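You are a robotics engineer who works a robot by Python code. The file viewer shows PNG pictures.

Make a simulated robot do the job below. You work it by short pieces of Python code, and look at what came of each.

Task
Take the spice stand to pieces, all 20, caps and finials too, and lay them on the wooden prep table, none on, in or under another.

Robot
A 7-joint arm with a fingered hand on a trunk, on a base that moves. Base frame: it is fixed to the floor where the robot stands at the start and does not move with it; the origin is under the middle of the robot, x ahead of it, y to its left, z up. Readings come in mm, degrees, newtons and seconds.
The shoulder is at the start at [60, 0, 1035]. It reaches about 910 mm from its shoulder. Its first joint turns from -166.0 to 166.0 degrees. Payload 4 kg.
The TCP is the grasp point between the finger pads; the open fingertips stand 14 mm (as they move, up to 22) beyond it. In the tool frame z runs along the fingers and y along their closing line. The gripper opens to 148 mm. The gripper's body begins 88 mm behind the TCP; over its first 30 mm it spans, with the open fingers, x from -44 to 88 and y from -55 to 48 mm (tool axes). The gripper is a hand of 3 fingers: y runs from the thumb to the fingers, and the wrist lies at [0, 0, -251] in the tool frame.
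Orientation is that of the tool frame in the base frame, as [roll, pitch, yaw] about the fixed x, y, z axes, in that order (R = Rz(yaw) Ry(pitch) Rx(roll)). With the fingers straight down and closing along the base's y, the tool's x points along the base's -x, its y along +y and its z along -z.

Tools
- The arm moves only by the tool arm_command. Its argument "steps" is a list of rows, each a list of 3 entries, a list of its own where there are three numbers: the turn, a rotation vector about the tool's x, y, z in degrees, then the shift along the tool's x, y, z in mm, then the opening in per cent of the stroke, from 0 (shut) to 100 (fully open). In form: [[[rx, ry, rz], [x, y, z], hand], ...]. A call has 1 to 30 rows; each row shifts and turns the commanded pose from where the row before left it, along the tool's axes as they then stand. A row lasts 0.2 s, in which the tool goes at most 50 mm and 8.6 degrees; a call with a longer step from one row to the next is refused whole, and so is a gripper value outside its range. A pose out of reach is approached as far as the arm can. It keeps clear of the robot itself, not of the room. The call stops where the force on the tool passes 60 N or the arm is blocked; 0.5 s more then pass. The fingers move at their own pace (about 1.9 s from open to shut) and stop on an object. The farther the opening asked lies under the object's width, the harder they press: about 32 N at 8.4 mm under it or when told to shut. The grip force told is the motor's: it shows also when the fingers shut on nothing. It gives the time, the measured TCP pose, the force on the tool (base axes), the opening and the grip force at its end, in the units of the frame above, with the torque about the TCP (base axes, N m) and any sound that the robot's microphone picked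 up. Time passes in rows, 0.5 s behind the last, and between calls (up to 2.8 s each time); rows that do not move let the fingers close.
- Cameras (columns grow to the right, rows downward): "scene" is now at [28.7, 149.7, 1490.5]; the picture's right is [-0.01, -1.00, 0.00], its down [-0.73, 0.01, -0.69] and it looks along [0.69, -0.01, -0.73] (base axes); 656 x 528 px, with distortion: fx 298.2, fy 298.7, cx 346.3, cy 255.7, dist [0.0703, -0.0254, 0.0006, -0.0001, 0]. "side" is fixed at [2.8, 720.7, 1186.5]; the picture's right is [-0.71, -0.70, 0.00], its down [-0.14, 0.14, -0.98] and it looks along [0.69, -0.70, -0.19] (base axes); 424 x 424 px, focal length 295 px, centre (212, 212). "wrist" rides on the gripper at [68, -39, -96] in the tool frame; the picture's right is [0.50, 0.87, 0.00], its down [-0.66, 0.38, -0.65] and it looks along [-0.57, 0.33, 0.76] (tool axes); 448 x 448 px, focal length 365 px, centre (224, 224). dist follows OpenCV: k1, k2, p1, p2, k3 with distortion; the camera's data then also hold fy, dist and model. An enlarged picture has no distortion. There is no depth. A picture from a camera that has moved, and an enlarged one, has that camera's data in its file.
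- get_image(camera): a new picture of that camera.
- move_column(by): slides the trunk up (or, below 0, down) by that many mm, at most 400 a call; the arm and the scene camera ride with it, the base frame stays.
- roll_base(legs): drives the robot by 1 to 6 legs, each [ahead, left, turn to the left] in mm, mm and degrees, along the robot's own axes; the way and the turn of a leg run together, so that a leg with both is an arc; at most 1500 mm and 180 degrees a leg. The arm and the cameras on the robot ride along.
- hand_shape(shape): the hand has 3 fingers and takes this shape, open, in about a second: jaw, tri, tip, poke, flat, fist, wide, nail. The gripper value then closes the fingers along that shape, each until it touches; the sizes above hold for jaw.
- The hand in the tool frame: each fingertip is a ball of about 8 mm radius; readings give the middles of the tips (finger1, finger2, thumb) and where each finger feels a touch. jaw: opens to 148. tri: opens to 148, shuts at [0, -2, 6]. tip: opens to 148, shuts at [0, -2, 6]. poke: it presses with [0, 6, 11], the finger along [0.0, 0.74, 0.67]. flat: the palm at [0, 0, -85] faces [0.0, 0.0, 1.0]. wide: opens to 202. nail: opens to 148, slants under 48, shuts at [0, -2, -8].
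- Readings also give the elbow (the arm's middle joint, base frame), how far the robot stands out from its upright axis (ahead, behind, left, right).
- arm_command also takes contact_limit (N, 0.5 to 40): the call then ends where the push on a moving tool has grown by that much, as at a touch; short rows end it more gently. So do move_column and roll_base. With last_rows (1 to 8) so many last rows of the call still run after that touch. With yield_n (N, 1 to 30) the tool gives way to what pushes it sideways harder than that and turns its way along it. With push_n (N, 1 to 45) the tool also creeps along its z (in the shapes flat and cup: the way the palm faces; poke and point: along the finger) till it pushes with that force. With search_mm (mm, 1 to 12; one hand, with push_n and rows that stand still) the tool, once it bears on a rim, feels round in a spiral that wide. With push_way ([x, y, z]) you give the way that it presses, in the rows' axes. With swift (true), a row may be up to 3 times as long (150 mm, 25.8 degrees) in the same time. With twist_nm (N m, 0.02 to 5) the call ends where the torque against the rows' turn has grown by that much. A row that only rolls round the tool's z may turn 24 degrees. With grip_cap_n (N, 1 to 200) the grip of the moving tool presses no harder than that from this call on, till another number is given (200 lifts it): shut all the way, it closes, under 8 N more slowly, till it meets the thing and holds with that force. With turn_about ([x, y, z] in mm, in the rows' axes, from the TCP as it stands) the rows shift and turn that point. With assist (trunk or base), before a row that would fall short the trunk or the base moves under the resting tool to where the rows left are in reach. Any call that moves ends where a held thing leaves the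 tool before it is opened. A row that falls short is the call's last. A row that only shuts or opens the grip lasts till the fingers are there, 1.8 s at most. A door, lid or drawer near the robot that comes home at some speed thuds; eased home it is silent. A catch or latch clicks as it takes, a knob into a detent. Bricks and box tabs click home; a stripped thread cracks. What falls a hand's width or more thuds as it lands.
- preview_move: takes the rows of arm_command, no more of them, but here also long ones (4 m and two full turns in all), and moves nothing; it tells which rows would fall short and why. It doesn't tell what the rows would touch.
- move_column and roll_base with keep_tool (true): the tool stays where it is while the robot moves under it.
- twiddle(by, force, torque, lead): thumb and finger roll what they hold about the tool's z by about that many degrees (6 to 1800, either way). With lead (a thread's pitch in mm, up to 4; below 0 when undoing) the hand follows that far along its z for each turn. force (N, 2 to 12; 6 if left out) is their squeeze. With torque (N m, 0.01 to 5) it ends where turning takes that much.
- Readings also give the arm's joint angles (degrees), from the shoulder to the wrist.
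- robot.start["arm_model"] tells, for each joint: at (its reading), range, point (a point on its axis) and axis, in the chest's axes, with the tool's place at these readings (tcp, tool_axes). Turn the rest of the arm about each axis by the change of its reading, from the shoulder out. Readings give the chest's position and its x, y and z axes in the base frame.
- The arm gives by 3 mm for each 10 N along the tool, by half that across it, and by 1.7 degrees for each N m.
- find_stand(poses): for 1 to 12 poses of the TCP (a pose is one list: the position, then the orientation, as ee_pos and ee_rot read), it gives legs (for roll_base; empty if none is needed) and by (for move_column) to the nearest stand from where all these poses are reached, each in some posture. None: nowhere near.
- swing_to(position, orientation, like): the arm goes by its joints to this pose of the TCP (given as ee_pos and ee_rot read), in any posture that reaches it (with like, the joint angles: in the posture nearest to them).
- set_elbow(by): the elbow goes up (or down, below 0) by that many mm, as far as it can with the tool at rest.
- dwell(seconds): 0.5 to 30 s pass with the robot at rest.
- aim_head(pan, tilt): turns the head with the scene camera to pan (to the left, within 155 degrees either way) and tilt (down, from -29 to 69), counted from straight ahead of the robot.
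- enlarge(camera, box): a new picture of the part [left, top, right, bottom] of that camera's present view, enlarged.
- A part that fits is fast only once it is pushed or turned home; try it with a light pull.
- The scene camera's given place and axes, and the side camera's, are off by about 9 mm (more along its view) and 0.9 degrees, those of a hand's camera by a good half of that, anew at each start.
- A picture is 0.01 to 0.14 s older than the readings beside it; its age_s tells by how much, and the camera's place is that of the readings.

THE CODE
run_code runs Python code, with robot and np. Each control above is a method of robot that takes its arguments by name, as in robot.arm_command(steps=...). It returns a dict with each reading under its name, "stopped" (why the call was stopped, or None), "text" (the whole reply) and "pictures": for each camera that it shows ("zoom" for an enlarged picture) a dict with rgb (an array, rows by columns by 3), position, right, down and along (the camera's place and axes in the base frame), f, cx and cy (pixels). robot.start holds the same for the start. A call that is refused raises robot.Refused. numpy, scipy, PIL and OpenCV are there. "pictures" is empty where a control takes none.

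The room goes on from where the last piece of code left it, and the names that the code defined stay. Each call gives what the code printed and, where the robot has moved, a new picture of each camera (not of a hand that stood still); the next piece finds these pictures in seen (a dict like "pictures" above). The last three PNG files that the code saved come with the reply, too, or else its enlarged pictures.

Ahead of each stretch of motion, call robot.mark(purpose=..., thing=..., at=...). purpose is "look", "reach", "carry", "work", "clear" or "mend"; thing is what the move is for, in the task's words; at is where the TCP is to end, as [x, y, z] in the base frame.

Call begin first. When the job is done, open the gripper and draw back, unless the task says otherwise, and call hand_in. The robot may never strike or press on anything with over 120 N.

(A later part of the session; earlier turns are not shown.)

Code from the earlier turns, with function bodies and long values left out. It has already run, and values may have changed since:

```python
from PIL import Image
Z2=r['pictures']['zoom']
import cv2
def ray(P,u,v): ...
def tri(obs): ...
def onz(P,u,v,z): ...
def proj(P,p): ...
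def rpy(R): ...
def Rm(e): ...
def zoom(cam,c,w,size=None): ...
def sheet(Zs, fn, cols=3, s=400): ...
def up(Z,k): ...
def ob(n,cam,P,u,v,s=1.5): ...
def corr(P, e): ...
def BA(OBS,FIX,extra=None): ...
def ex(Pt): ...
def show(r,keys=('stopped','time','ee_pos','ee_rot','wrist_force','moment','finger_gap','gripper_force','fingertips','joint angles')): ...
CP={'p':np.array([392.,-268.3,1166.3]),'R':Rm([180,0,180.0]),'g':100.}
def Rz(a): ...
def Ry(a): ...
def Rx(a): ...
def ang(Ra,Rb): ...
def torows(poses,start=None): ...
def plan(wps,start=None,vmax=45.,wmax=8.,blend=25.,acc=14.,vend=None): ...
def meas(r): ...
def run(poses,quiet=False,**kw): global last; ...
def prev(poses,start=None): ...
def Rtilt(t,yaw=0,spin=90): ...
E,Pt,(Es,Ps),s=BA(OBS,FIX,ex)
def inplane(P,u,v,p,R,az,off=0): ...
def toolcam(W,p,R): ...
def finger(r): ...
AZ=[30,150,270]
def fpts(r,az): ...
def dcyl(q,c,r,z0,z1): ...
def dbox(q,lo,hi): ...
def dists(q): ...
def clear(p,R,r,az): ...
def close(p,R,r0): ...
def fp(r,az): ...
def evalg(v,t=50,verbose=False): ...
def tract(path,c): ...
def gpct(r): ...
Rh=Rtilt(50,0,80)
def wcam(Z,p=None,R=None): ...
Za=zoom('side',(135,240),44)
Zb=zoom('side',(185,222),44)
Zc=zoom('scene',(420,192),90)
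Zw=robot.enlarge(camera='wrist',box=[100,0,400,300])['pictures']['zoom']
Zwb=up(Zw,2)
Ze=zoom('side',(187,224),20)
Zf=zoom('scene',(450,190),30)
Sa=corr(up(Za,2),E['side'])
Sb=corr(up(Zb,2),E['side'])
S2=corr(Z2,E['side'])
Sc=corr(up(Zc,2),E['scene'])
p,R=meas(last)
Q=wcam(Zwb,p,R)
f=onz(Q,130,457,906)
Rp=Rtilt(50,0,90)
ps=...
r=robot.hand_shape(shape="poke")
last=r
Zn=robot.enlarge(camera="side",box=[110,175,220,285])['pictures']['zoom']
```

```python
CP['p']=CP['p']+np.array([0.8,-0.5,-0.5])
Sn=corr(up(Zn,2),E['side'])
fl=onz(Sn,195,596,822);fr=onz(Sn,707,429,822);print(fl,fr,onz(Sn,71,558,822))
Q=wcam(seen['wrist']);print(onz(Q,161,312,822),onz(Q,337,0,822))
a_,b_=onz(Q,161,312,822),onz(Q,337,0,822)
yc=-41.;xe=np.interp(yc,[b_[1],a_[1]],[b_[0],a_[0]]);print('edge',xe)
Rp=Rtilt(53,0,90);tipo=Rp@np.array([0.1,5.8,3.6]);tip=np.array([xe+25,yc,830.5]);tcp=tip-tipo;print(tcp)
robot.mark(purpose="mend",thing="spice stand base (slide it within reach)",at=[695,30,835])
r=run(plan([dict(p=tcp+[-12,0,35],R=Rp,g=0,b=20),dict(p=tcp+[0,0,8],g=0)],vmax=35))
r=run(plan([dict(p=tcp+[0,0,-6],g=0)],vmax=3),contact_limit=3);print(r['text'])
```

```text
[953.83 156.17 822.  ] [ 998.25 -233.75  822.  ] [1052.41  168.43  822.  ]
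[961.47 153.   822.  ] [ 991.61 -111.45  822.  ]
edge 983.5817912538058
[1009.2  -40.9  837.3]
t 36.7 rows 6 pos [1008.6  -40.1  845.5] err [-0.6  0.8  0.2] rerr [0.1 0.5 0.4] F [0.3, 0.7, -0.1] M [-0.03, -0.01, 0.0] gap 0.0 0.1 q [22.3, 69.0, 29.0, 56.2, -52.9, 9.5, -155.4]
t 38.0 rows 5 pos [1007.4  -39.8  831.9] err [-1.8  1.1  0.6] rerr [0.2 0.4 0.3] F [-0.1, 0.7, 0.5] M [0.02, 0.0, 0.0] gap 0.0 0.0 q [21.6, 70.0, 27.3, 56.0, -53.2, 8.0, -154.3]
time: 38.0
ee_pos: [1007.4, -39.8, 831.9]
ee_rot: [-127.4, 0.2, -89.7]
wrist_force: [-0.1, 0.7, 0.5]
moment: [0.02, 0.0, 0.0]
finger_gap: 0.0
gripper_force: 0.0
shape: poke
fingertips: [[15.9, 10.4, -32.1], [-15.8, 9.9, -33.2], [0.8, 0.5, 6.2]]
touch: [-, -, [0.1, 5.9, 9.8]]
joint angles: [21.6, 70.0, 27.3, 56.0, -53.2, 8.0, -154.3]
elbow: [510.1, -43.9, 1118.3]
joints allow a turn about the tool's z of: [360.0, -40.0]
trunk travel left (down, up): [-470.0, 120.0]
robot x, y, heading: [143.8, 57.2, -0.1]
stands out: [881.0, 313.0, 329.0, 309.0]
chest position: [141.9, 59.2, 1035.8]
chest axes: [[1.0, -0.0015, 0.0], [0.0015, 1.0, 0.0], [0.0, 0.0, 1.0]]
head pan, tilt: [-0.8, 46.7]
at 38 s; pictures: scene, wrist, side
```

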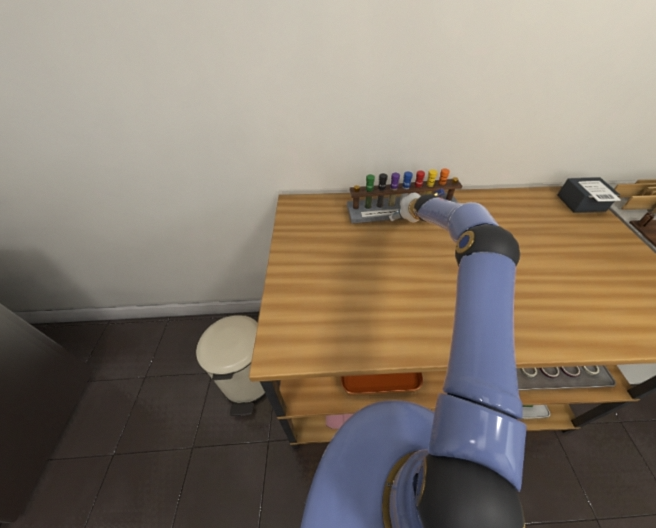

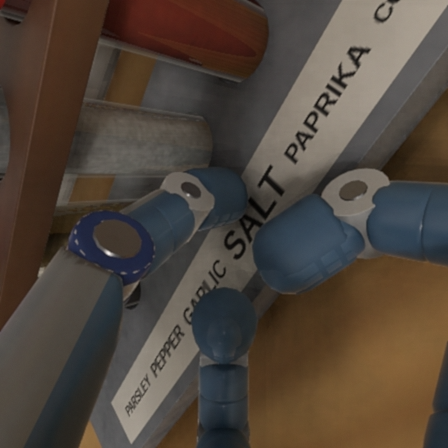

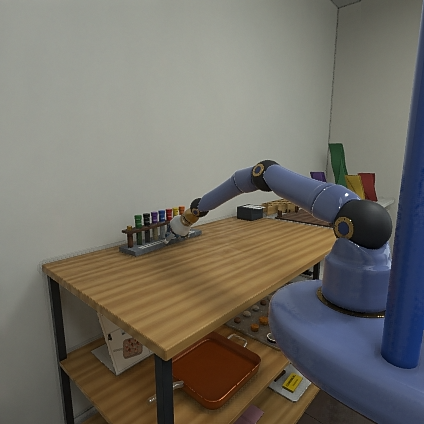

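```python
W6=dict(seen['wrist']);dn=(Rp.T@np.array([0,0,-1.])).tolist()
ps=[(CP['p'],Rp,0)]*4+plan([dict(p=CP['p']+[-28,5,0])],vmax=5)
r=run(ps,push_n=18,push_way=dn);print(r['text'])
Zm=robot.enlarge(camera="side",box=[110,175,220,285])['pictures']['zoom']
Image.fromarray(np.hstack([Zn['rgb'],Zm['rgb']])).resize((1696,848),Image.LANCZOS).save('z1.png')
```

```text
t 40.5 rows 10 pos [984.2 -34.5 825.4] err [ 3.   1.4 -5.9] rerr [ 0.2 -0.9  0.3] F [8.4, -1.1, 16.1] M [0.0, -0.28, -0.01] gap 0.0 0.1 q [14.8, 63.8, 10.3, 66.8, -48.7, -4.2, -145.1]
time: 40.5
ee_pos: [984.2, -34.5, 825.4]
ee_rot: [-126.1, 0.2, -89.7]
wrist_force: [8.4, -1.1, 16.1]
moment: [0.0, -0.28, -0.01]
finger_gap: 0.0
gripper_force: 0.1
shape: poke
fingertips: [[15.9, 10.4, -32.1], [-15.8, 9.9, -33.2], [-0.2, -10.9, 11.6]]
touch: [-, -, [-0.1, -5.5, 14.8]]
joint angles: [14.8, 63.8, 10.3, 66.8, -48.7, -4.2, -145.1]
elbow: [509.5, -17.4, 1152.6]
joints allow a turn about the tool's z of: [360.0, -130.0]
trunk travel left (down, up): [-470.0, 120.0]
robot x, y, heading: [143.9, 57.2, -0.1]
stands out: [866.0, 313.0, 329.0, 309.0]
chest position: [141.9, 59.2, 1036.1]
chest axes: [[1.0, -0.0014, 0.0008], [0.0014, 1.0, 0.0], [-0.0008, 0.0, 1.0]]
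head pan, tilt: [-0.8, 46.7]
at 41 s; pictures: scene, wrist, side, z1.png
```

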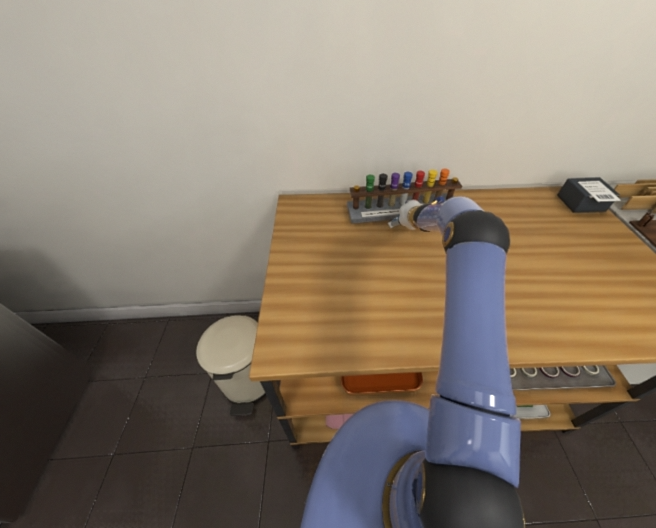

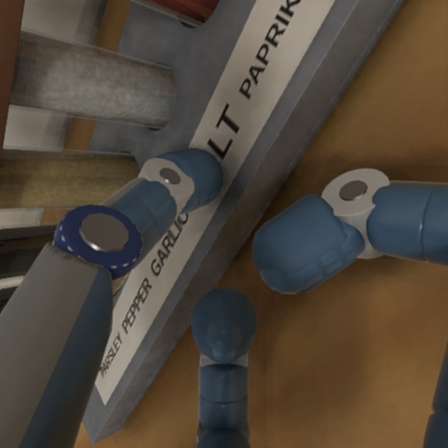

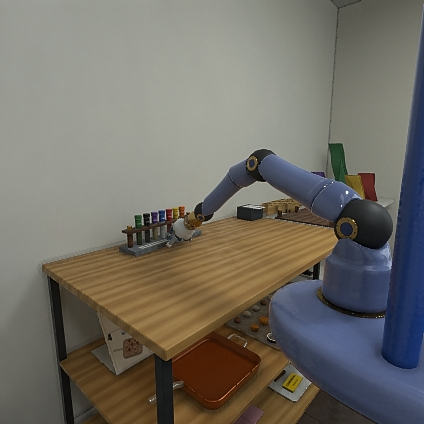

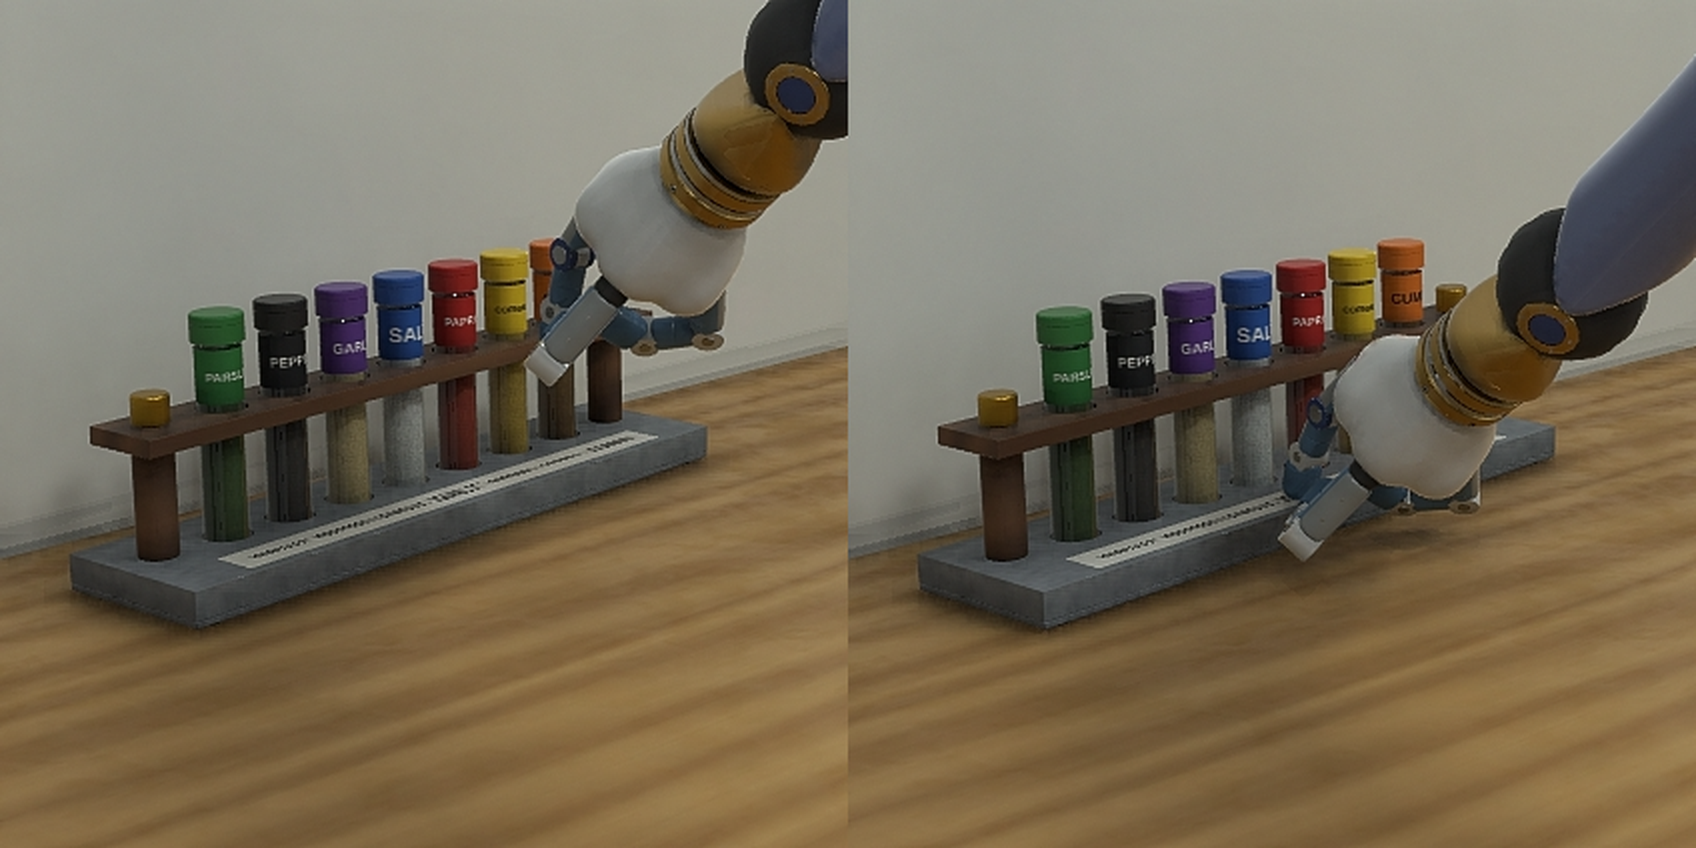

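```python
TH=np.radians(6.7)
def dists(q):
    q=q@Rz(6.7)
    return {'fin':dcyl(q,(0,0),10.8,891.5,906),'post':dcyl(q,(0,0),11.7,822,882.5),'rail':dbox(q,(-24,-366,882.5),(24,21,891.5)),
     'base':dbox(q,(-63,-370,801),(37,25,822.5)),'tube':np.minimum(dcyl(q,(0,-45),12.8,822,925),dcyl(q,(0,-45),14.3,924,942))}
def cl(p,R,r):
    out=[]
    for az in AZ:
        q,rad=fp(r,az);q=q@R.T+p;D={k:float((v-rad).min()) for k,v in dists(q).items()};k=min(D,key=D.get);out.append((k,round(D[k],1),q[-1].round().tolist()))
    return out
t=55
for spin,yaw in ((85,0),(85,-6),(90,-8),(80,0)):
    R=Rtilt(t,yaw,spin)
    print('--',spin,yaw)
    for x,y,z in ((-6,7,874),(-6,4,875),(-5,2,876)):
        p=np.array([x,y,z]);d=np.array([np.cos(np.radians(40)),0,-np.sin(np.radians(40))])@Rz(-yaw)
        m=min(min(c_[1] for c_ in cl(p-d*s,R,50)) for s in range(0,72,4))
        print((x,y,z),'approach',m,'r38',[c_[:2] for c_ in cl(p,R,38)],'r28',cl(p,R,28))
def tract2(path,ell=300,th0=-83.3):
    pin=np.array(path[0][:2],float);th=np.radians(th0);mx=0;out=[]
    for q in path:
        for qq in np.linspace(pin,q[:2],12)[1:]:
            d=qq-pin;a=np.array([np.cos(th),np.sin(th)]);n=np.array([-a[1],a[0]]);th-=d@n/ell;pin=qq
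        cs=[pin+a*s+n*w for s in (-25,370) for w in (-63,37)];mx=max(mx,max(k[0] for k in cs))
    return 'ang %.0f far %s maxx %.0f corners %s'%(np.degrees(th),(pin+a*345).round(),mx,np.round(cs).tolist())
for w in ([(860,140),(620,150),(535,325)],[(860,140),(580,160),(540,335)],[(860,150),(640,200),(525,330)]):
    ps=plan([dict(p=[*q,875],b=120) for q in w],start=dict(p=np.array([1023,134,875.]),R=Rp,g=0),vmax=20)
    print(w,tract2([np.array([1023,134.])]+[k[0][:2] for k in ps]))
```

```text
-- 85 0
(-6, 7, 874) approach 4.4 r38 [('tube', 7.1), ('post', 23.0), ('fin', -2.8)] r28 [('post', -0.7, [-10.0, -16.0, 857.0]), ('post', 13.6, [-8.0, 32.0, 861.0]), ('fin', -9.5, [15.0, 5.0, 893.0])]
(-6, 4, 875) approach 3.3 r38 [('tube', 5.0), ('post', 20.1), ('fin', -2.5)] r28 [('post', 1.9, [-10.0, -19.0, 858.0]), ('post', 10.7, [-8.0, 29.0, 862.0]), ('fin', -9.4, [15.0, 2.0, 894.0])]
(-5, 2, 876) approach 1.7 r38 [('tube', 2.9), ('post', 17.9), ('fin', -1.0)] r28 [('post', 3.2, [-9.0, -21.0, 859.0]), ('post', 8.5, [-7.0, 27.0, 863.0]), ('fin', -8.4, [16.0, -0.0, 895.0])]
-- 85 -6
(-6, 7, 874) approach 6.5 r38 [('post', 8.9), ('post', 22.5), ('fin', -3.5)] r28 [('post', 0.2, [-13.0, -15.0, 857.0]), ('post', 13.1, [-5.0, 32.0, 861.0]), ('fin', -10.4, [15.0, 2.0, 893.0])]
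(-6, 4, 875) approach 7.4 r38 [('tube', 8.0), ('post', 19.6), ('fin', -2.8)] r28 [('post', 2.6, [-13.0, -18.0, 858.0]), ('post', 10.2, [-5.0, 29.0, 862.0]), ('fin', -9.4, [15.0, -1.0, 894.0])]
(-5, 2, 876) approach 6.2 r38 [('tube', 6.0), ('post', 17.4), ('fin', -1.1)] r28 [('post', 3.8, [-12.0, -20.0, 859.0]), ('post', 8.1, [-4.0, 27.0, 863.0]), ('fin', -8.4, [16.0, -3.0, 895.0])]
-- 90 -8
(-6, 7, 874) approach 7.1 r38 [('tube', 8.7), ('post', 21.4), ('fin', -2.7)] r28 [('post', 1.0, [-12.0, -17.0, 859.0]), ('post', 12.3, [-6.0, 31.0, 859.0]), ('fin', -9.2, [15.0, 4.0, 893.0])]
(-6, 4, 875) approach 6.7 r38 [('tube', 6.8), ('post', 18.4), ('fin', -2.5)] r28 [('post', 3.5, [-12.0, -20.0, 860.0]), ('post', 9.3, [-6.0, 28.0, 860.0]), ('fin', -9.3, [15.0, 1.0, 894.0])]
(-5, 2, 876) approach 5.3 r38 [('tube', 4.8), ('post', 16.3), ('fin', -1.1)] r28 [('post', 4.7, [-11.0, -22.0, 861.0]), ('post', 7.2, [-5.0, 26.0, 861.0]), ('fin', -8.3, [16.0, -1.0, 895.0])]
-- 80 0
(-6, 7, 874) approach 6.4 r38 [('post', 7.1), ('rail', 23.5), ('fin', -3.6)] r28 [('post', -1.3, [-11.0, -14.0, 856.0]), ('post', 14.3, [-7.0, 33.0, 863.0]), ('fin', -10.5, [15.0, 2.0, 893.0])]
(-6, 4, 875) approach 6.1 r38 [('tube', 7.4), ('rail', 20.5), ('fin', -2.7)] r28 [('post', 1.1, [-11.0, -17.0, 857.0]), ('post', 11.3, [-7.0, 30.0, 864.0]), ('fin', -9.7, [15.0, -1.0, 894.0])]
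(-5, 2, 876) approach 4.4 r38 [('tube', 5.3), ('rail', 18.2), ('fin', -0.9)] r28 [('post', 2.4, [-10.0, -19.0, 858.0]), ('post', 9.2, [-6.0, 28.0, 865.0]), ('fin', -8.7, [16.0, -3.0, 895.0])]
[(860, 140), (620, 150), (535, 325)] ang -44 far [784.  86.] maxx 1110 corners [[473.0, 297.0], [543.0, 369.0], [759.0, 24.0], [828.0, 96.0]]
[(860, 140), (580, 160), (540, 335)] ang -46 far [778.  85.] maxx 1110 corners [[477.0, 310.0], [550.0, 379.0], [750.0, 24.0], [822.0, 93.0]]
[(860, 150), (640, 200), (525, 330)] ang -40 far [790. 109.] maxx 1109 corners [[465.0, 298.0], [529.0, 374.0], [769.0, 45.0], [833.0, 122.0]]
at 41 s; pictures: none, as the robot has not moved
```

```python
robot.mark(purpose="mend",thing="left post of the spice stand (hook it again)",at=[1019,139,877])
r=robot.move_column(by=110);last=r;p,R=meas(r);print(p,r['ee_rot'],r['trunk travel left (down, up)'],r['chest position'])
CP.update(p=p,R=Rp,g=0)
Rh=Rtilt(55,-6,85)
r=run(plan([dict(p=[950,30,940],b=40),dict(p=[952,146,934],R=Rh)]))
r=robot.hand_shape(shape="jaw");last=r;print(r['text']);CP['g']=100
```

```text
[980.8 -34.3 925.9] [-127.3, 0.2, -89.7] [-582.0, 8.0] [141.5, 59.2, 1147.1]
t 44.5 rows 7 pos [951.  147.9 935.3] err [-1.   1.9  1.3] rerr [-0.15  0.32  0.29] F [-0.1, -0.2, -0.2] M [0.0, 0.01, 0.01] gap 0.0 0.0 q [-31.0, 63.8, -32.5, 77.7, -10.9, -7.1, -129.3]
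time: 45.4
ee_pos: [951.5, 147.5, 935.0]
ee_rot: [-125.4, 3.9, -98.6]
wrist_force: [-0.1, -0.1, 0.2]
moment: [0.01, -0.02, -0.01]
finger_gap: 143.6
gripper_force: 0.2
shape: jaw
fingertips: [[67.0, 39.4, 7.5], [-68.6, 39.2, 6.9], [0.9, -74.6, 9.2]]
joint angles: [-30.9, 63.9, -32.5, 77.6, -10.9, -7.1, -129.3]
elbow: [485.6, 205.3, 1267.7]
trunk travel left (down, up): [-582.0, 8.0]
robot x, y, heading: [143.8, 57.2, -0.1]
stands out: [870.0, 313.0, 329.0, 309.0]
chest position: [141.5, 59.4, 1147.6]
chest axes: [[1.0, -0.0015, -0.0001], [0.0015, 1.0, -0.0001], [0.0001, 0.0001, 1.0]]
head pan, tilt: [-0.8, 46.7]
at 45 s; pictures: scene, wrist, side
```

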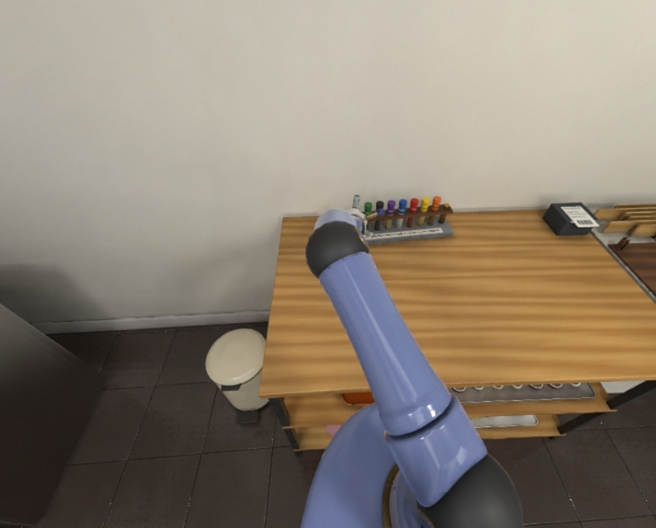

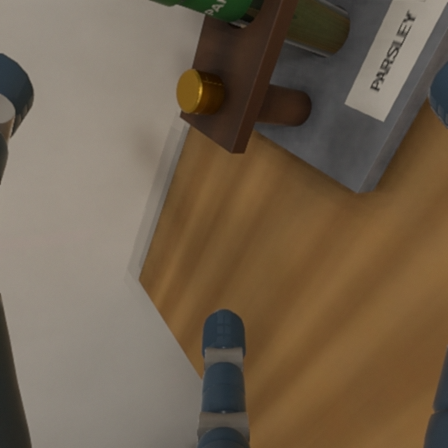

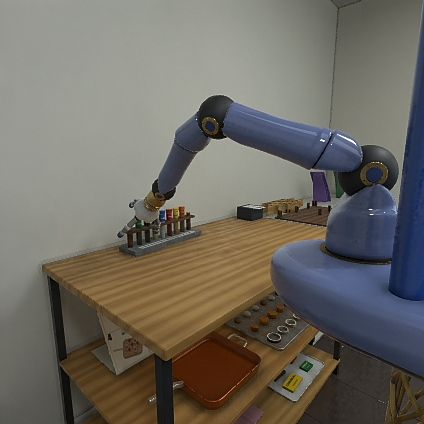

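```python
CP['p']=CP['p']+np.array([-0.6,1.2,0.8])
Zw=robot.enlarge(camera='wrist',box=[160,0,400,240])['pictures']['zoom'];Zwb=up(Zw,2);Q=wcam(Zwb)
im=cv2.resize(Zw['rgb'],None,fx=2,fy=2,interpolation=cv2.INTER_CUBIC)
def circ(im,Q,c,rad,col=(255,0,0)):
    pts=np.array([proj(Q,np.array(c,float)+rad*np.array([np.cos(a_),np.sin(a_),0])) for a_ in np.linspace(0,2*np.pi,40)])
    cv2.polylines(im,[np.round(pts*8).astype(np.int32)],True,col,1,cv2.LINE_AA,3)
for c_,rr in (((1025.5,135.5,906),10.8),((1025.5,135.5,891.5),10.8),((1025.5,135.5,822.5),11.7)): circ(im,Q,c_,rr)
Image.fromarray(im).save('z1.png')
print(onz(Q,(359-160)*896/240,193*896/240,822),onz(Q,(234-160)*896/240,153*896/240,891.5))
tg=np.array([1019.5,139,877.5])
def dragplan(start,pts,v=16):
    return plan([dict(p=[x,y,start['p'][2]],R=Rtilt(55,yw,85),b=120) for x,y,yw in pts],start=start,vmax=v,wmax=3,acc=3)
st=dict(p=tg,R=Rh,g=gpct(28))
DP=[(856,143,-6),(616,155,-22),(532,332,-58)]
prev(plan([dict(p=tg)])+dragplan(st,DP))
```

```text
[960.63 153.4  822.  ] [997.24 151.41 891.5 ]
48 every row is in reach
fingertips at the last pose, as now bent (base frame): [[467.0, 313.0, 838.0], [584.0, 379.0, 848.0], [552.0, 284.0, 935.0]]
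at 45 s; pictures: scene, wrist, side, z1.png
```

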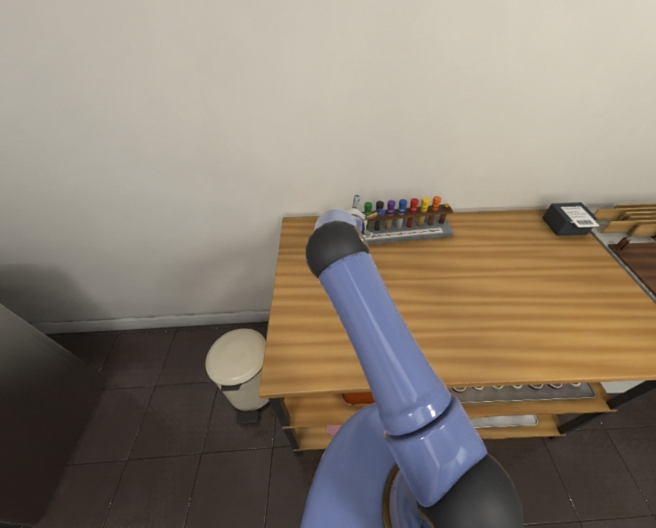

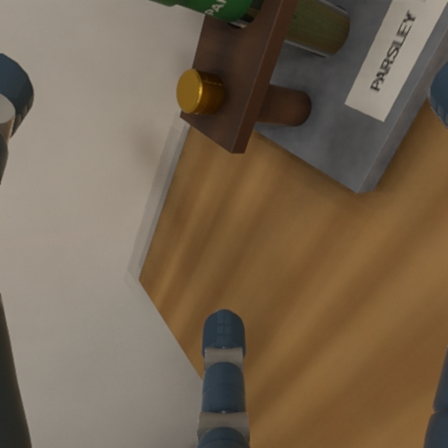

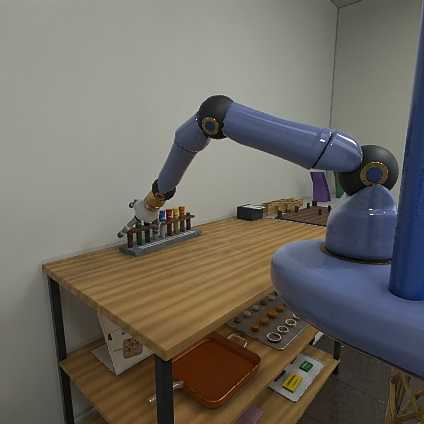

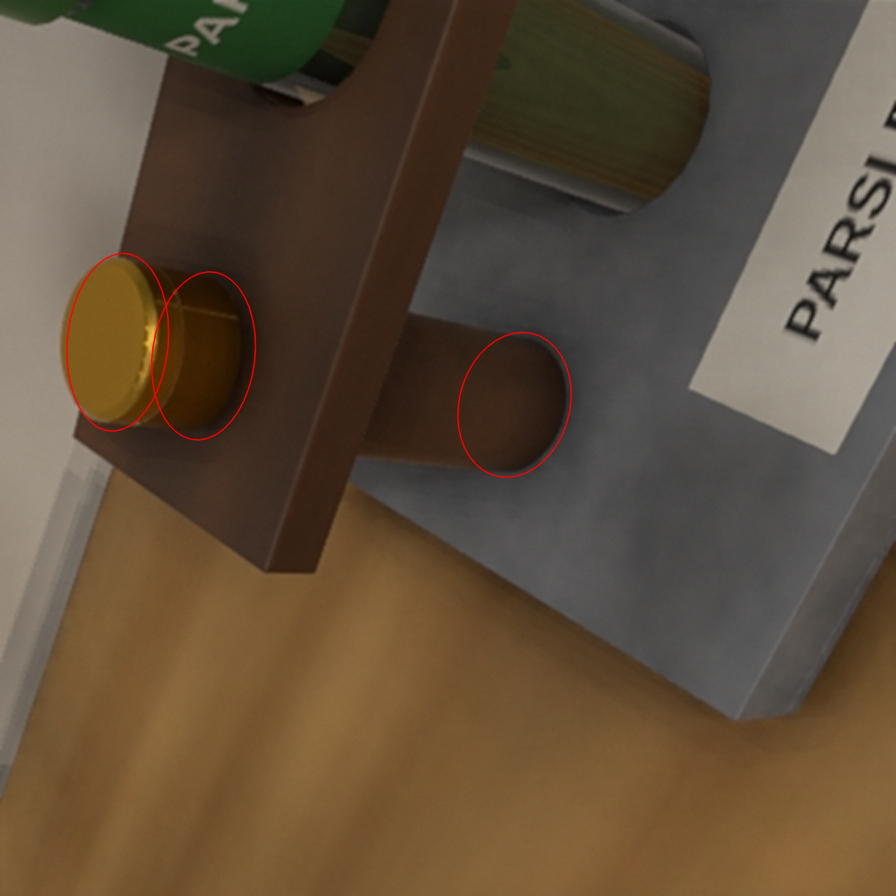

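```python
CP['g']=gpct(50)
r=run(plan([dict(p=tg+[-22,2,19],g=gpct(50))],vmax=18,acc=8))
r=run(plan([dict(p=tg)],vmax=8),contact_limit=5)
if not r['stopped']:
    r=run([(CP['p'],Rh,gpct(29))]);print(r['fingertips'],r.get('touch'))
    robot.mark(purpose="carry",thing="spice stand (slide it within reach)",at=[532,332,877])
    r=run(plan([dict(p=[940,139,877.5])],vmax=8,acc=3),contact_limit=25);print(r['text'])
    Zm=robot.enlarge(camera="side",box=[110,180,220,290])['pictures']['zoom'];Image.fromarray(Zm['rgb']).resize((848,848),Image.LANCZOS).save('z1.png')
```

```text
t 46.9 rows 5 pos [997.4 139.4 894.7] err [-0.1 -1.6 -1.8] rerr [-0.21  0.54  0.21] F [0.3, 0.0, 0.3] M [-0.01, 0.02, -0.01] gap 83.3 0.0 q [-23.4, 74.2, -28.2, 59.3, -12.9, -1.1, -128.7]
t 48.5 rows 4 pos [1019.   138.3  877. ] err [-0.5 -0.7 -0.5] rerr [-0.21  0.54  0.21] F [-0.1, -0.2, -0.1] M [0.01, 0.0, 0.01] gap 84.6 0.1 q [-19.2, 80.5, -25.1, 47.0, -14.2, 3.9, -129.3]
t 50.2 rows 1 pos [1020.1  138.7  877.2] err [ 0.6 -0.3 -0.3] rerr [-0.15  0.32  0.39] F [0.4, -0.1, 2.0] M [0.01, -0.03, 0.0] gap 41.5 0.1 q [-19.2, 80.3, -25.3, 47.2, -14.2, 3.7, -129.3]
[[24.8, 14.3, 6.7], [-25.5, 14.5, 5.5], [0.0, -31.6, 6.9]] [None, None, [0.6, -29.0, 0.1]]
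t 54.0 rows 12 pos [941.2 138.6 876.4] err [ 1.2 -0.4 -1.1] rerr [ 0.1  -0.02  0.27] F [0.1, 0.1, -0.1] M [0.0, 0.02, 0.0] gap 41.7 0.0 q [-32.0, 71.2, -34.8, 78.3, -4.6, -13.7, -130.2]
time: 54.0
ee_pos: [941.2, 138.6, 876.4]
ee_rot: [-125.1, 4.2, -98.6]
wrist_force: [0.1, 0.1, -0.1]
moment: [0.0, 0.02, 0.0]
finger_gap: 41.7
gripper_force: 0.0
shape: jaw
fingertips: [[25.3, 15.3, 5.7], [-25.6, 15.1, 6.8], [0.5, -29.7, 5.9]]
joint angles: [-32.0, 71.2, -34.8, 78.3, -4.6, -13.7, -130.2]
elbow: [493.7, 213.4, 1228.8]
joints allow a turn about the tool's z of: [360.0, -150.0]
trunk travel left (down, up): [-582.0, 8.0]
robot x, y, heading: [143.8, 57.2, -0.1]
stands out: [831.0, 313.0, 329.0, 309.0]
chest position: [142.5, 60.2, 1147.8]
chest axes: [[1.0, -0.0015, -0.0001], [0.0015, 1.0, -0.0002], [0.0001, 0.0002, 1.0]]
head pan, tilt: [-0.8, 46.7]
at 54 s; pictures: scene, wrist, side, z1.png
```

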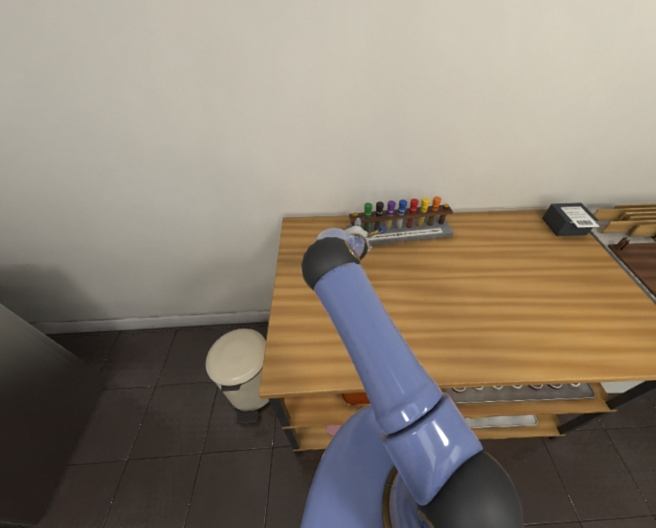

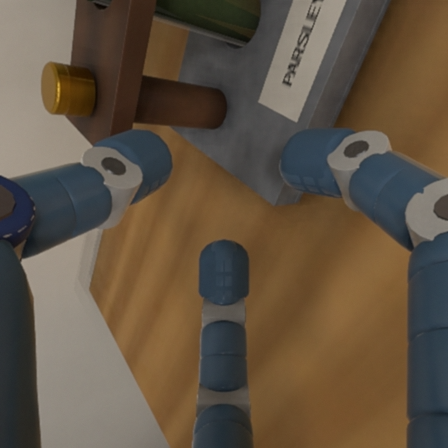

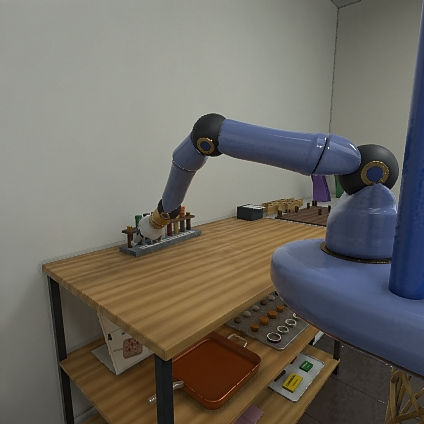

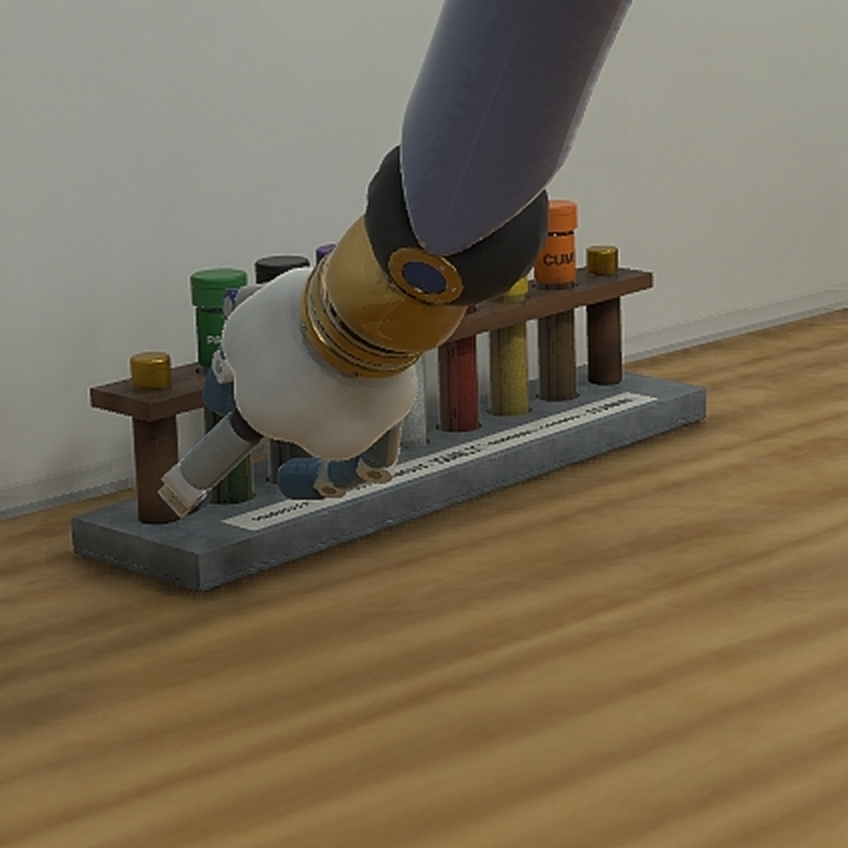

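```python
W7=wcam(seen['wrist'])
Q=wcam(W6,np.zeros(3),np.eye(3))
print('f1 DIP',inplane(Q,353,190,np.zeros(3),np.eye(3),30,8),'th',inplane(Q,118,238,np.zeros(3),np.eye(3),270,9),inplane(Q,190,190,np.zeros(3),np.eye(3),270,8))
Zw2=robot.enlarge(camera='wrist',box=[20,0,320,300])['pictures']['zoom'];Q2=wcam(up(Zw2,2))
im=cv2.resize(Zw2['rgb'],None,fx=2,fy=2,interpolation=cv2.INTER_CUBIC)
for c_,rr in (((1024,135,906),10.3),((1024,135,891.5),10.3),((1024,135,822.5),11)): circ(im,Q2,c_,rr)
Image.fromarray(im).save('z1.png')
def seg(J,az):
    pts=np.vstack([np.linspace(J[i],J[i+1],8) for i in range(3)]);rad=np.r_[np.full(8,10.),np.full(8,9.5),np.linspace(9,7.5,8)]
    return np.c_[pts[:,0]*np.cos(np.radians(az)),pts[:,0]*np.sin(np.radians(az)),pts[:,1]],rad
CURL=np.array([[37,-87],[68,-48],[40,-31],[19,-32.5]]);THB=np.array([[37,-87],[37,-37],[15,-10],[-0.5,6]])
for t,yaw,spin in ((51,0,90),(51,-5,90),(51,0,80),(51,0,75),(51,5,80)):
    R=Rtilt(t,yaw,spin);tipw=np.array([18.5,-7.5,899]);p=tipw-R@np.array([0,.5,6])
    o=[]
    for J,az in ((CURL,30),(CURL,150),(THB,270)):
        q,rad=seg(J,az);D={k:round(float((v-rad).min()),1) for k,v in dists(q@R.T+p).items() if k in('fin','tube','rail')};o.append(D)
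    print(t,yaw,spin,o)
    r=robot.preview_move(steps=torows([(p+[1024,135,0],R,0)]));print(r['text'].split('\n')[0])
```

```text
f1 DIP [ 40.42 -24.22] th [ 31.98 -37.52] [16.28 -7.32]
51 0 90 [{'fin': 13.7, 'rail': 6.5, 'tube': 5.6}, {'fin': 5.8, 'rail': 8.3, 'tube': 37.0}, {'fin': 0.3, 'rail': 0.0, 'tube': 14.0}]
every row is in reach
51 -5 90 [{'fin': 12.3, 'rail': 7.1, 'tube': 9.0}, {'fin': 6.0, 'rail': 10.0, 'tube': 39.2}, {'fin': 0.3, 'rail': 0.0, 'tube': 14.5}]
every row is in reach
51 0 80 [{'fin': 12.5, 'rail': 3.4, 'tube': 9.7}, {'fin': 7.2, 'rail': 13.8, 'tube': 37.2}, {'fin': 0.7, 'rail': 0.0, 'tube': 8.7}]
every row is in reach
51 0 75 [{'fin': 11.8, 'rail': 2.5, 'tube': 11.8}, {'fin': 8.0, 'rail': 16.4, 'tube': 37.1}, {'fin': 0.9, 'rail': 0.0, 'tube': 5.9}]
every row is in reach
51 5 80 [{'fin': 14.0, 'rail': 2.4, 'tube': 6.4}, {'fin': 7.0, 'rail': 12.5, 'tube': 34.9}, {'fin': 0.9, 'rail': 0.0, 'tube': 8.1}]
every row is in reach
at 54 s; pictures: scene, wrist, side, z1.png
```

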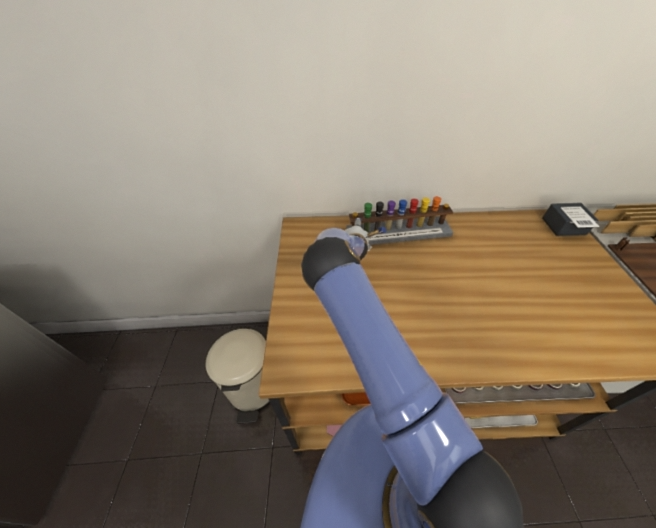

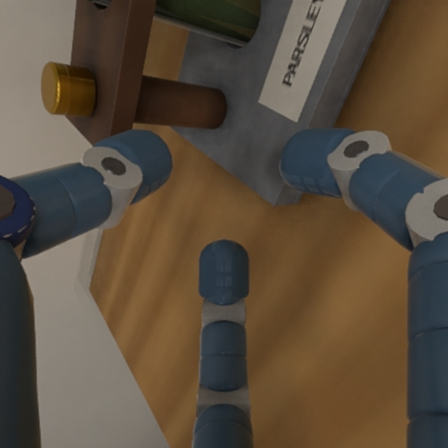

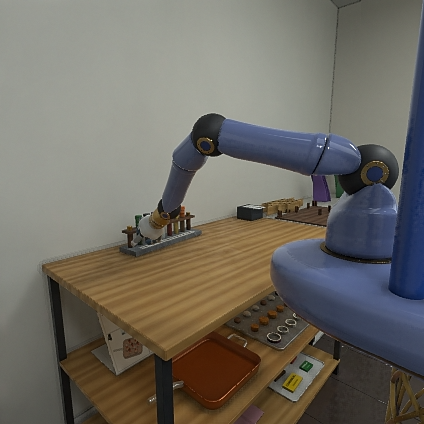

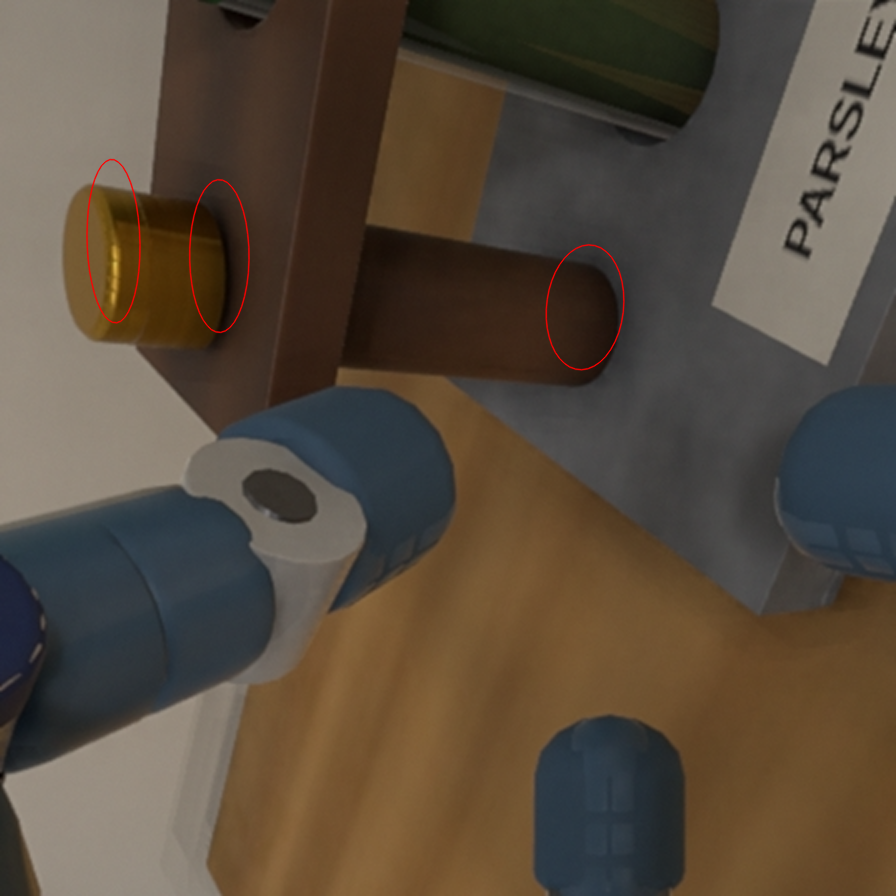

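```python
Sm=corr(up(Zm,2),E['side']);p,R=meas(last)
for Q_ in (Q2,wcam(up(Zw2,2),p,R),corr(up(Zw2,2),E['wrist'])):
    print('fin',tri([(Sm,150,357),(Q_,91,263)]),'bFL',tri([(Sm,199,558),(Q_,761,614)]),onz(Q_,761,614,822),'bFLbot',onz(Q_,832,604,801),'lab',onz(Q_,712,305,822),onz(Q_,827,365,822),'foot',onz(Q_,580,324,822.5))
    o,d=ray(Q_,91,263);b_=onz(Q_,580,324,822.5);t=(b_[:2]-o[:2])@d[:2]/(d[:2]@d[:2]);print('  above foot',o+t*d)
print(onz(Sm,199,558,822),onz(Sm,150,357,906))
```

```text
fin (array([1019.77,  136.5 ,  908.86]), [0.8, 0.8]) bFL (array([956.61, 153.98, 821.72]), [1.9, 1.9]) [958.27 155.53 822.  ] bFLbot [959.4  156.29 801.  ] lab [995.6  120.18 822.  ] [969.62 116.77 822.  ] foot [1023.19  137.84  822.5 ]
  above foot [1023.17  137.88  908.59]
fin (array([1020.31,  136.12,  908.36]), [0.5, 0.5]) bFL (array([957.41, 153.43, 821.33]), [1.8, 1.8]) [958.76 154.69 822.  ] bFLbot [959.97 155.57 801.  ] lab [995.91 119.77 822.  ] [970.15 116.26 822.  ] foot [1023.24  137.43  822.5 ]
  above foot [1023.27  137.35  907.89]
fin (array([1020.7 ,  135.35,  905.77]), [1.9, 1.9]) bFL (array([955.77, 152.09, 819.61]), [0.9, 0.9]) [953.43 149.86 822.  ] bFLbot [955.01 151.02 801.  ] lab [989.66 116.15 822.  ] [964.62 112.68 822.  ] foot [1016.17  133.36  822.5 ]
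  above foot [1016.11  133.51  905.33]
[951.63 155.3  822.  ] [1026.9   132.25  906.  ]
at 54 s; pictures: none, as the robot has not moved
```

```python
robot.mark(purpose="mend",thing="left finial of the spice stand (hook it with one finger)",at=[1037,130,903])
r=robot.hand_shape(shape="poke");CP['g']=0
Rk=Rtilt(51,-4,87);TIP=np.array([0.4,.5,6]);tcp=np.array([1042,129.5,899.5])-Rk@TIP
r=run(plan([dict(p=[985,133,932],R=Rk,b=30),dict(p=tcp+[0,0,27],b=12,v=20),dict(p=tcp+[0,0,16],v=8)],vmax=30))
r=run(plan([dict(p=tcp+[0,0,-4])],vmax=4),contact_limit=2.5);print(r['text'])
```

```text
t 58.1 rows 8 pos [1038.8  128.7  919.9] err [ 1.1  -1.47  0.22] rerr [0.29 0.23 0.1 ] F [-0.5, 0.3, -0.1] M [0.01, -0.04, 0.03] gap 0.0 0.0 q [-8.2, 79.4, -2.6, 34.3, -23.5, 17.9, -145.0]
STOPPED stopped in row 5: the force on the tool changed by as much as was asked; the commanded pose now lies on the row's line, as far along as the tool got
t 59.9 rows 5 pos [1038.4  128.   902. ] err [0. 0. 0.] rerr [0. 0. 0.] F [0.2, 0.1, 1.7] M [0.03, 0.0, -0.01] gap 0.0 0.0 q [-8.2, 81.6, -3.1, 32.8, -23.8, 17.1, -144.2]
time: 59.9
ee_pos: [1038.4, 128.0, 902.0]
ee_rot: [-129.3, 2.6, -95.8]
wrist_force: [0.2, 0.1, 1.7]
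moment: [0.03, 0.0, -0.01]
finger_gap: 0.0
gripper_force: 0.0
shape: poke
fingertips: [[15.4, 9.1, -32.6], [-16.7, 8.7, -32.2], [0.2, -0.3, 6.2]]
touch: [-, -, [2.1, 3.4, 11.9]]
joint angles: [-8.2, 81.6, -3.1, 32.8, -23.8, 17.1, -144.2]
elbow: [536.6, 104.3, 1160.4]
joints allow a turn about the tool's z of: [360.0, -40.0]
trunk travel left (down, up): [-583.0, 7.0]
robot x, y, heading: [143.8, 57.2, -0.1]
stands out: [913.0, 313.0, 329.0, 309.0]
chest position: [142.4, 60.1, 1147.8]
chest axes: [[1.0, -0.0015, 0.0], [0.0015, 1.0, -0.0001], [0.0, 0.0001, 1.0]]
head pan, tilt: [-0.8, 46.7]
stopped in row 5: the force on the tool changed by as much as was asked; the commanded pose now lies on the row's line, as far along as the tool got
at 60 s; pictures: scene, wrist, side
```

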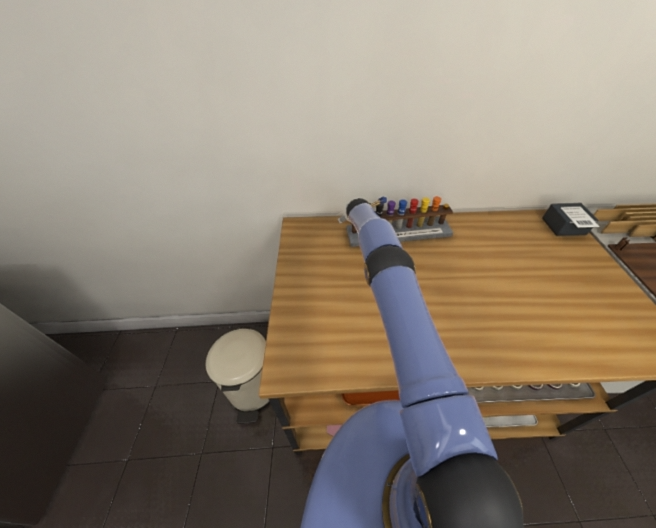

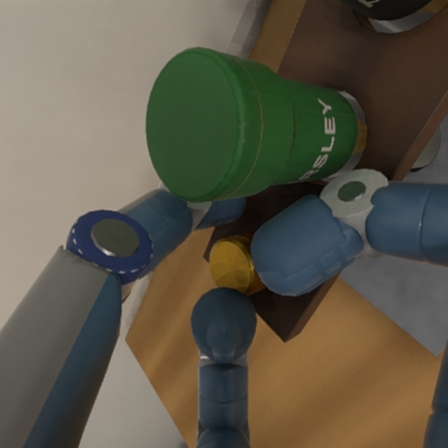

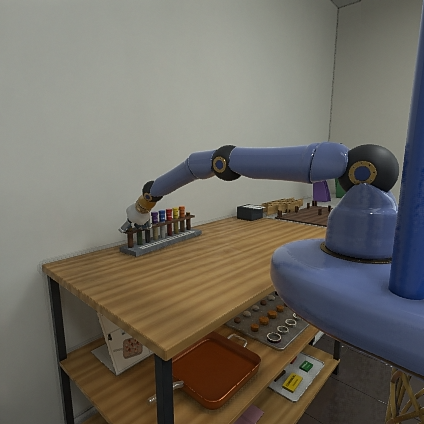

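```python
CP.update(p=np.array([1038.2,128.8,902.]),R=Rk)
Q=wcam(seen['wrist']);print('fin',onz(Q,231,266,906.5))
robot.mark(purpose="carry",thing="spice stand (slide it within reach)",at=[532,332,900])
dn=(Rk.T@np.array([0,0,-1.])).tolist()
ps=[(CP['p'],Rk,0)]*2+plan([dict(p=CP['p']+[-70,-4,0])],vmax=6,acc=3)
r=run(ps,push_n=8,push_way=dn);print(r['text'])
Zm=robot.enlarge(camera="side",box=[110,180,220,290])['pictures']['zoom'];Image.fromarray(Zm['rgb']).resize((848,848),Image.LANCZOS).save('z1.png')
```

```text
fin [1023.03  137.43  906.5 ]
t 63.4 rows 15 pos [969.1 124.7 893.4] err [ 0.9 -0.1 -8.6] rerr [0.29 0.23 0.1 ] F [-0.4, 0.2, 0.0] M [0.0, -0.02, -0.01] gap 0.0 0.1 q [-19.4, 67.9, -21.1, 68.7, -21.3, -3.9, -131.2]
time: 63.4
ee_pos: [969.1, 124.7, 893.4]
ee_rot: [-129.3, 2.6, -95.8]
wrist_force: [-0.4, 0.2, 0.0]
moment: [0.0, -0.02, -0.01]
finger_gap: 0.0
gripper_force: 0.1
shape: poke
fingertips: [[15.9, 10.7, -32.4], [-16.7, 8.7, -32.2], [-0.1, -0.2, 6.1]]
joint angles: [-19.4, 67.9, -21.1, 68.7, -21.3, -3.9, -131.2]
elbow: [515.7, 156.2, 1240.9]
joints allow a turn about the tool's z of: [360.0, -150.0]
trunk travel left (down, up): [-583.0, 7.0]
robot x, y, heading: [143.8, 57.2, -0.1]
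stands out: [843.0, 313.0, 329.0, 309.0]
chest position: [142.6, 60.2, 1147.8]
chest axes: [[1.0, -0.0015, -0.0002], [0.0015, 1.0, -0.0001], [0.0002, 0.0001, 1.0]]
head pan, tilt: [-0.8, 46.7]
at 64 s; pictures: scene, wrist, side, z1.png
```

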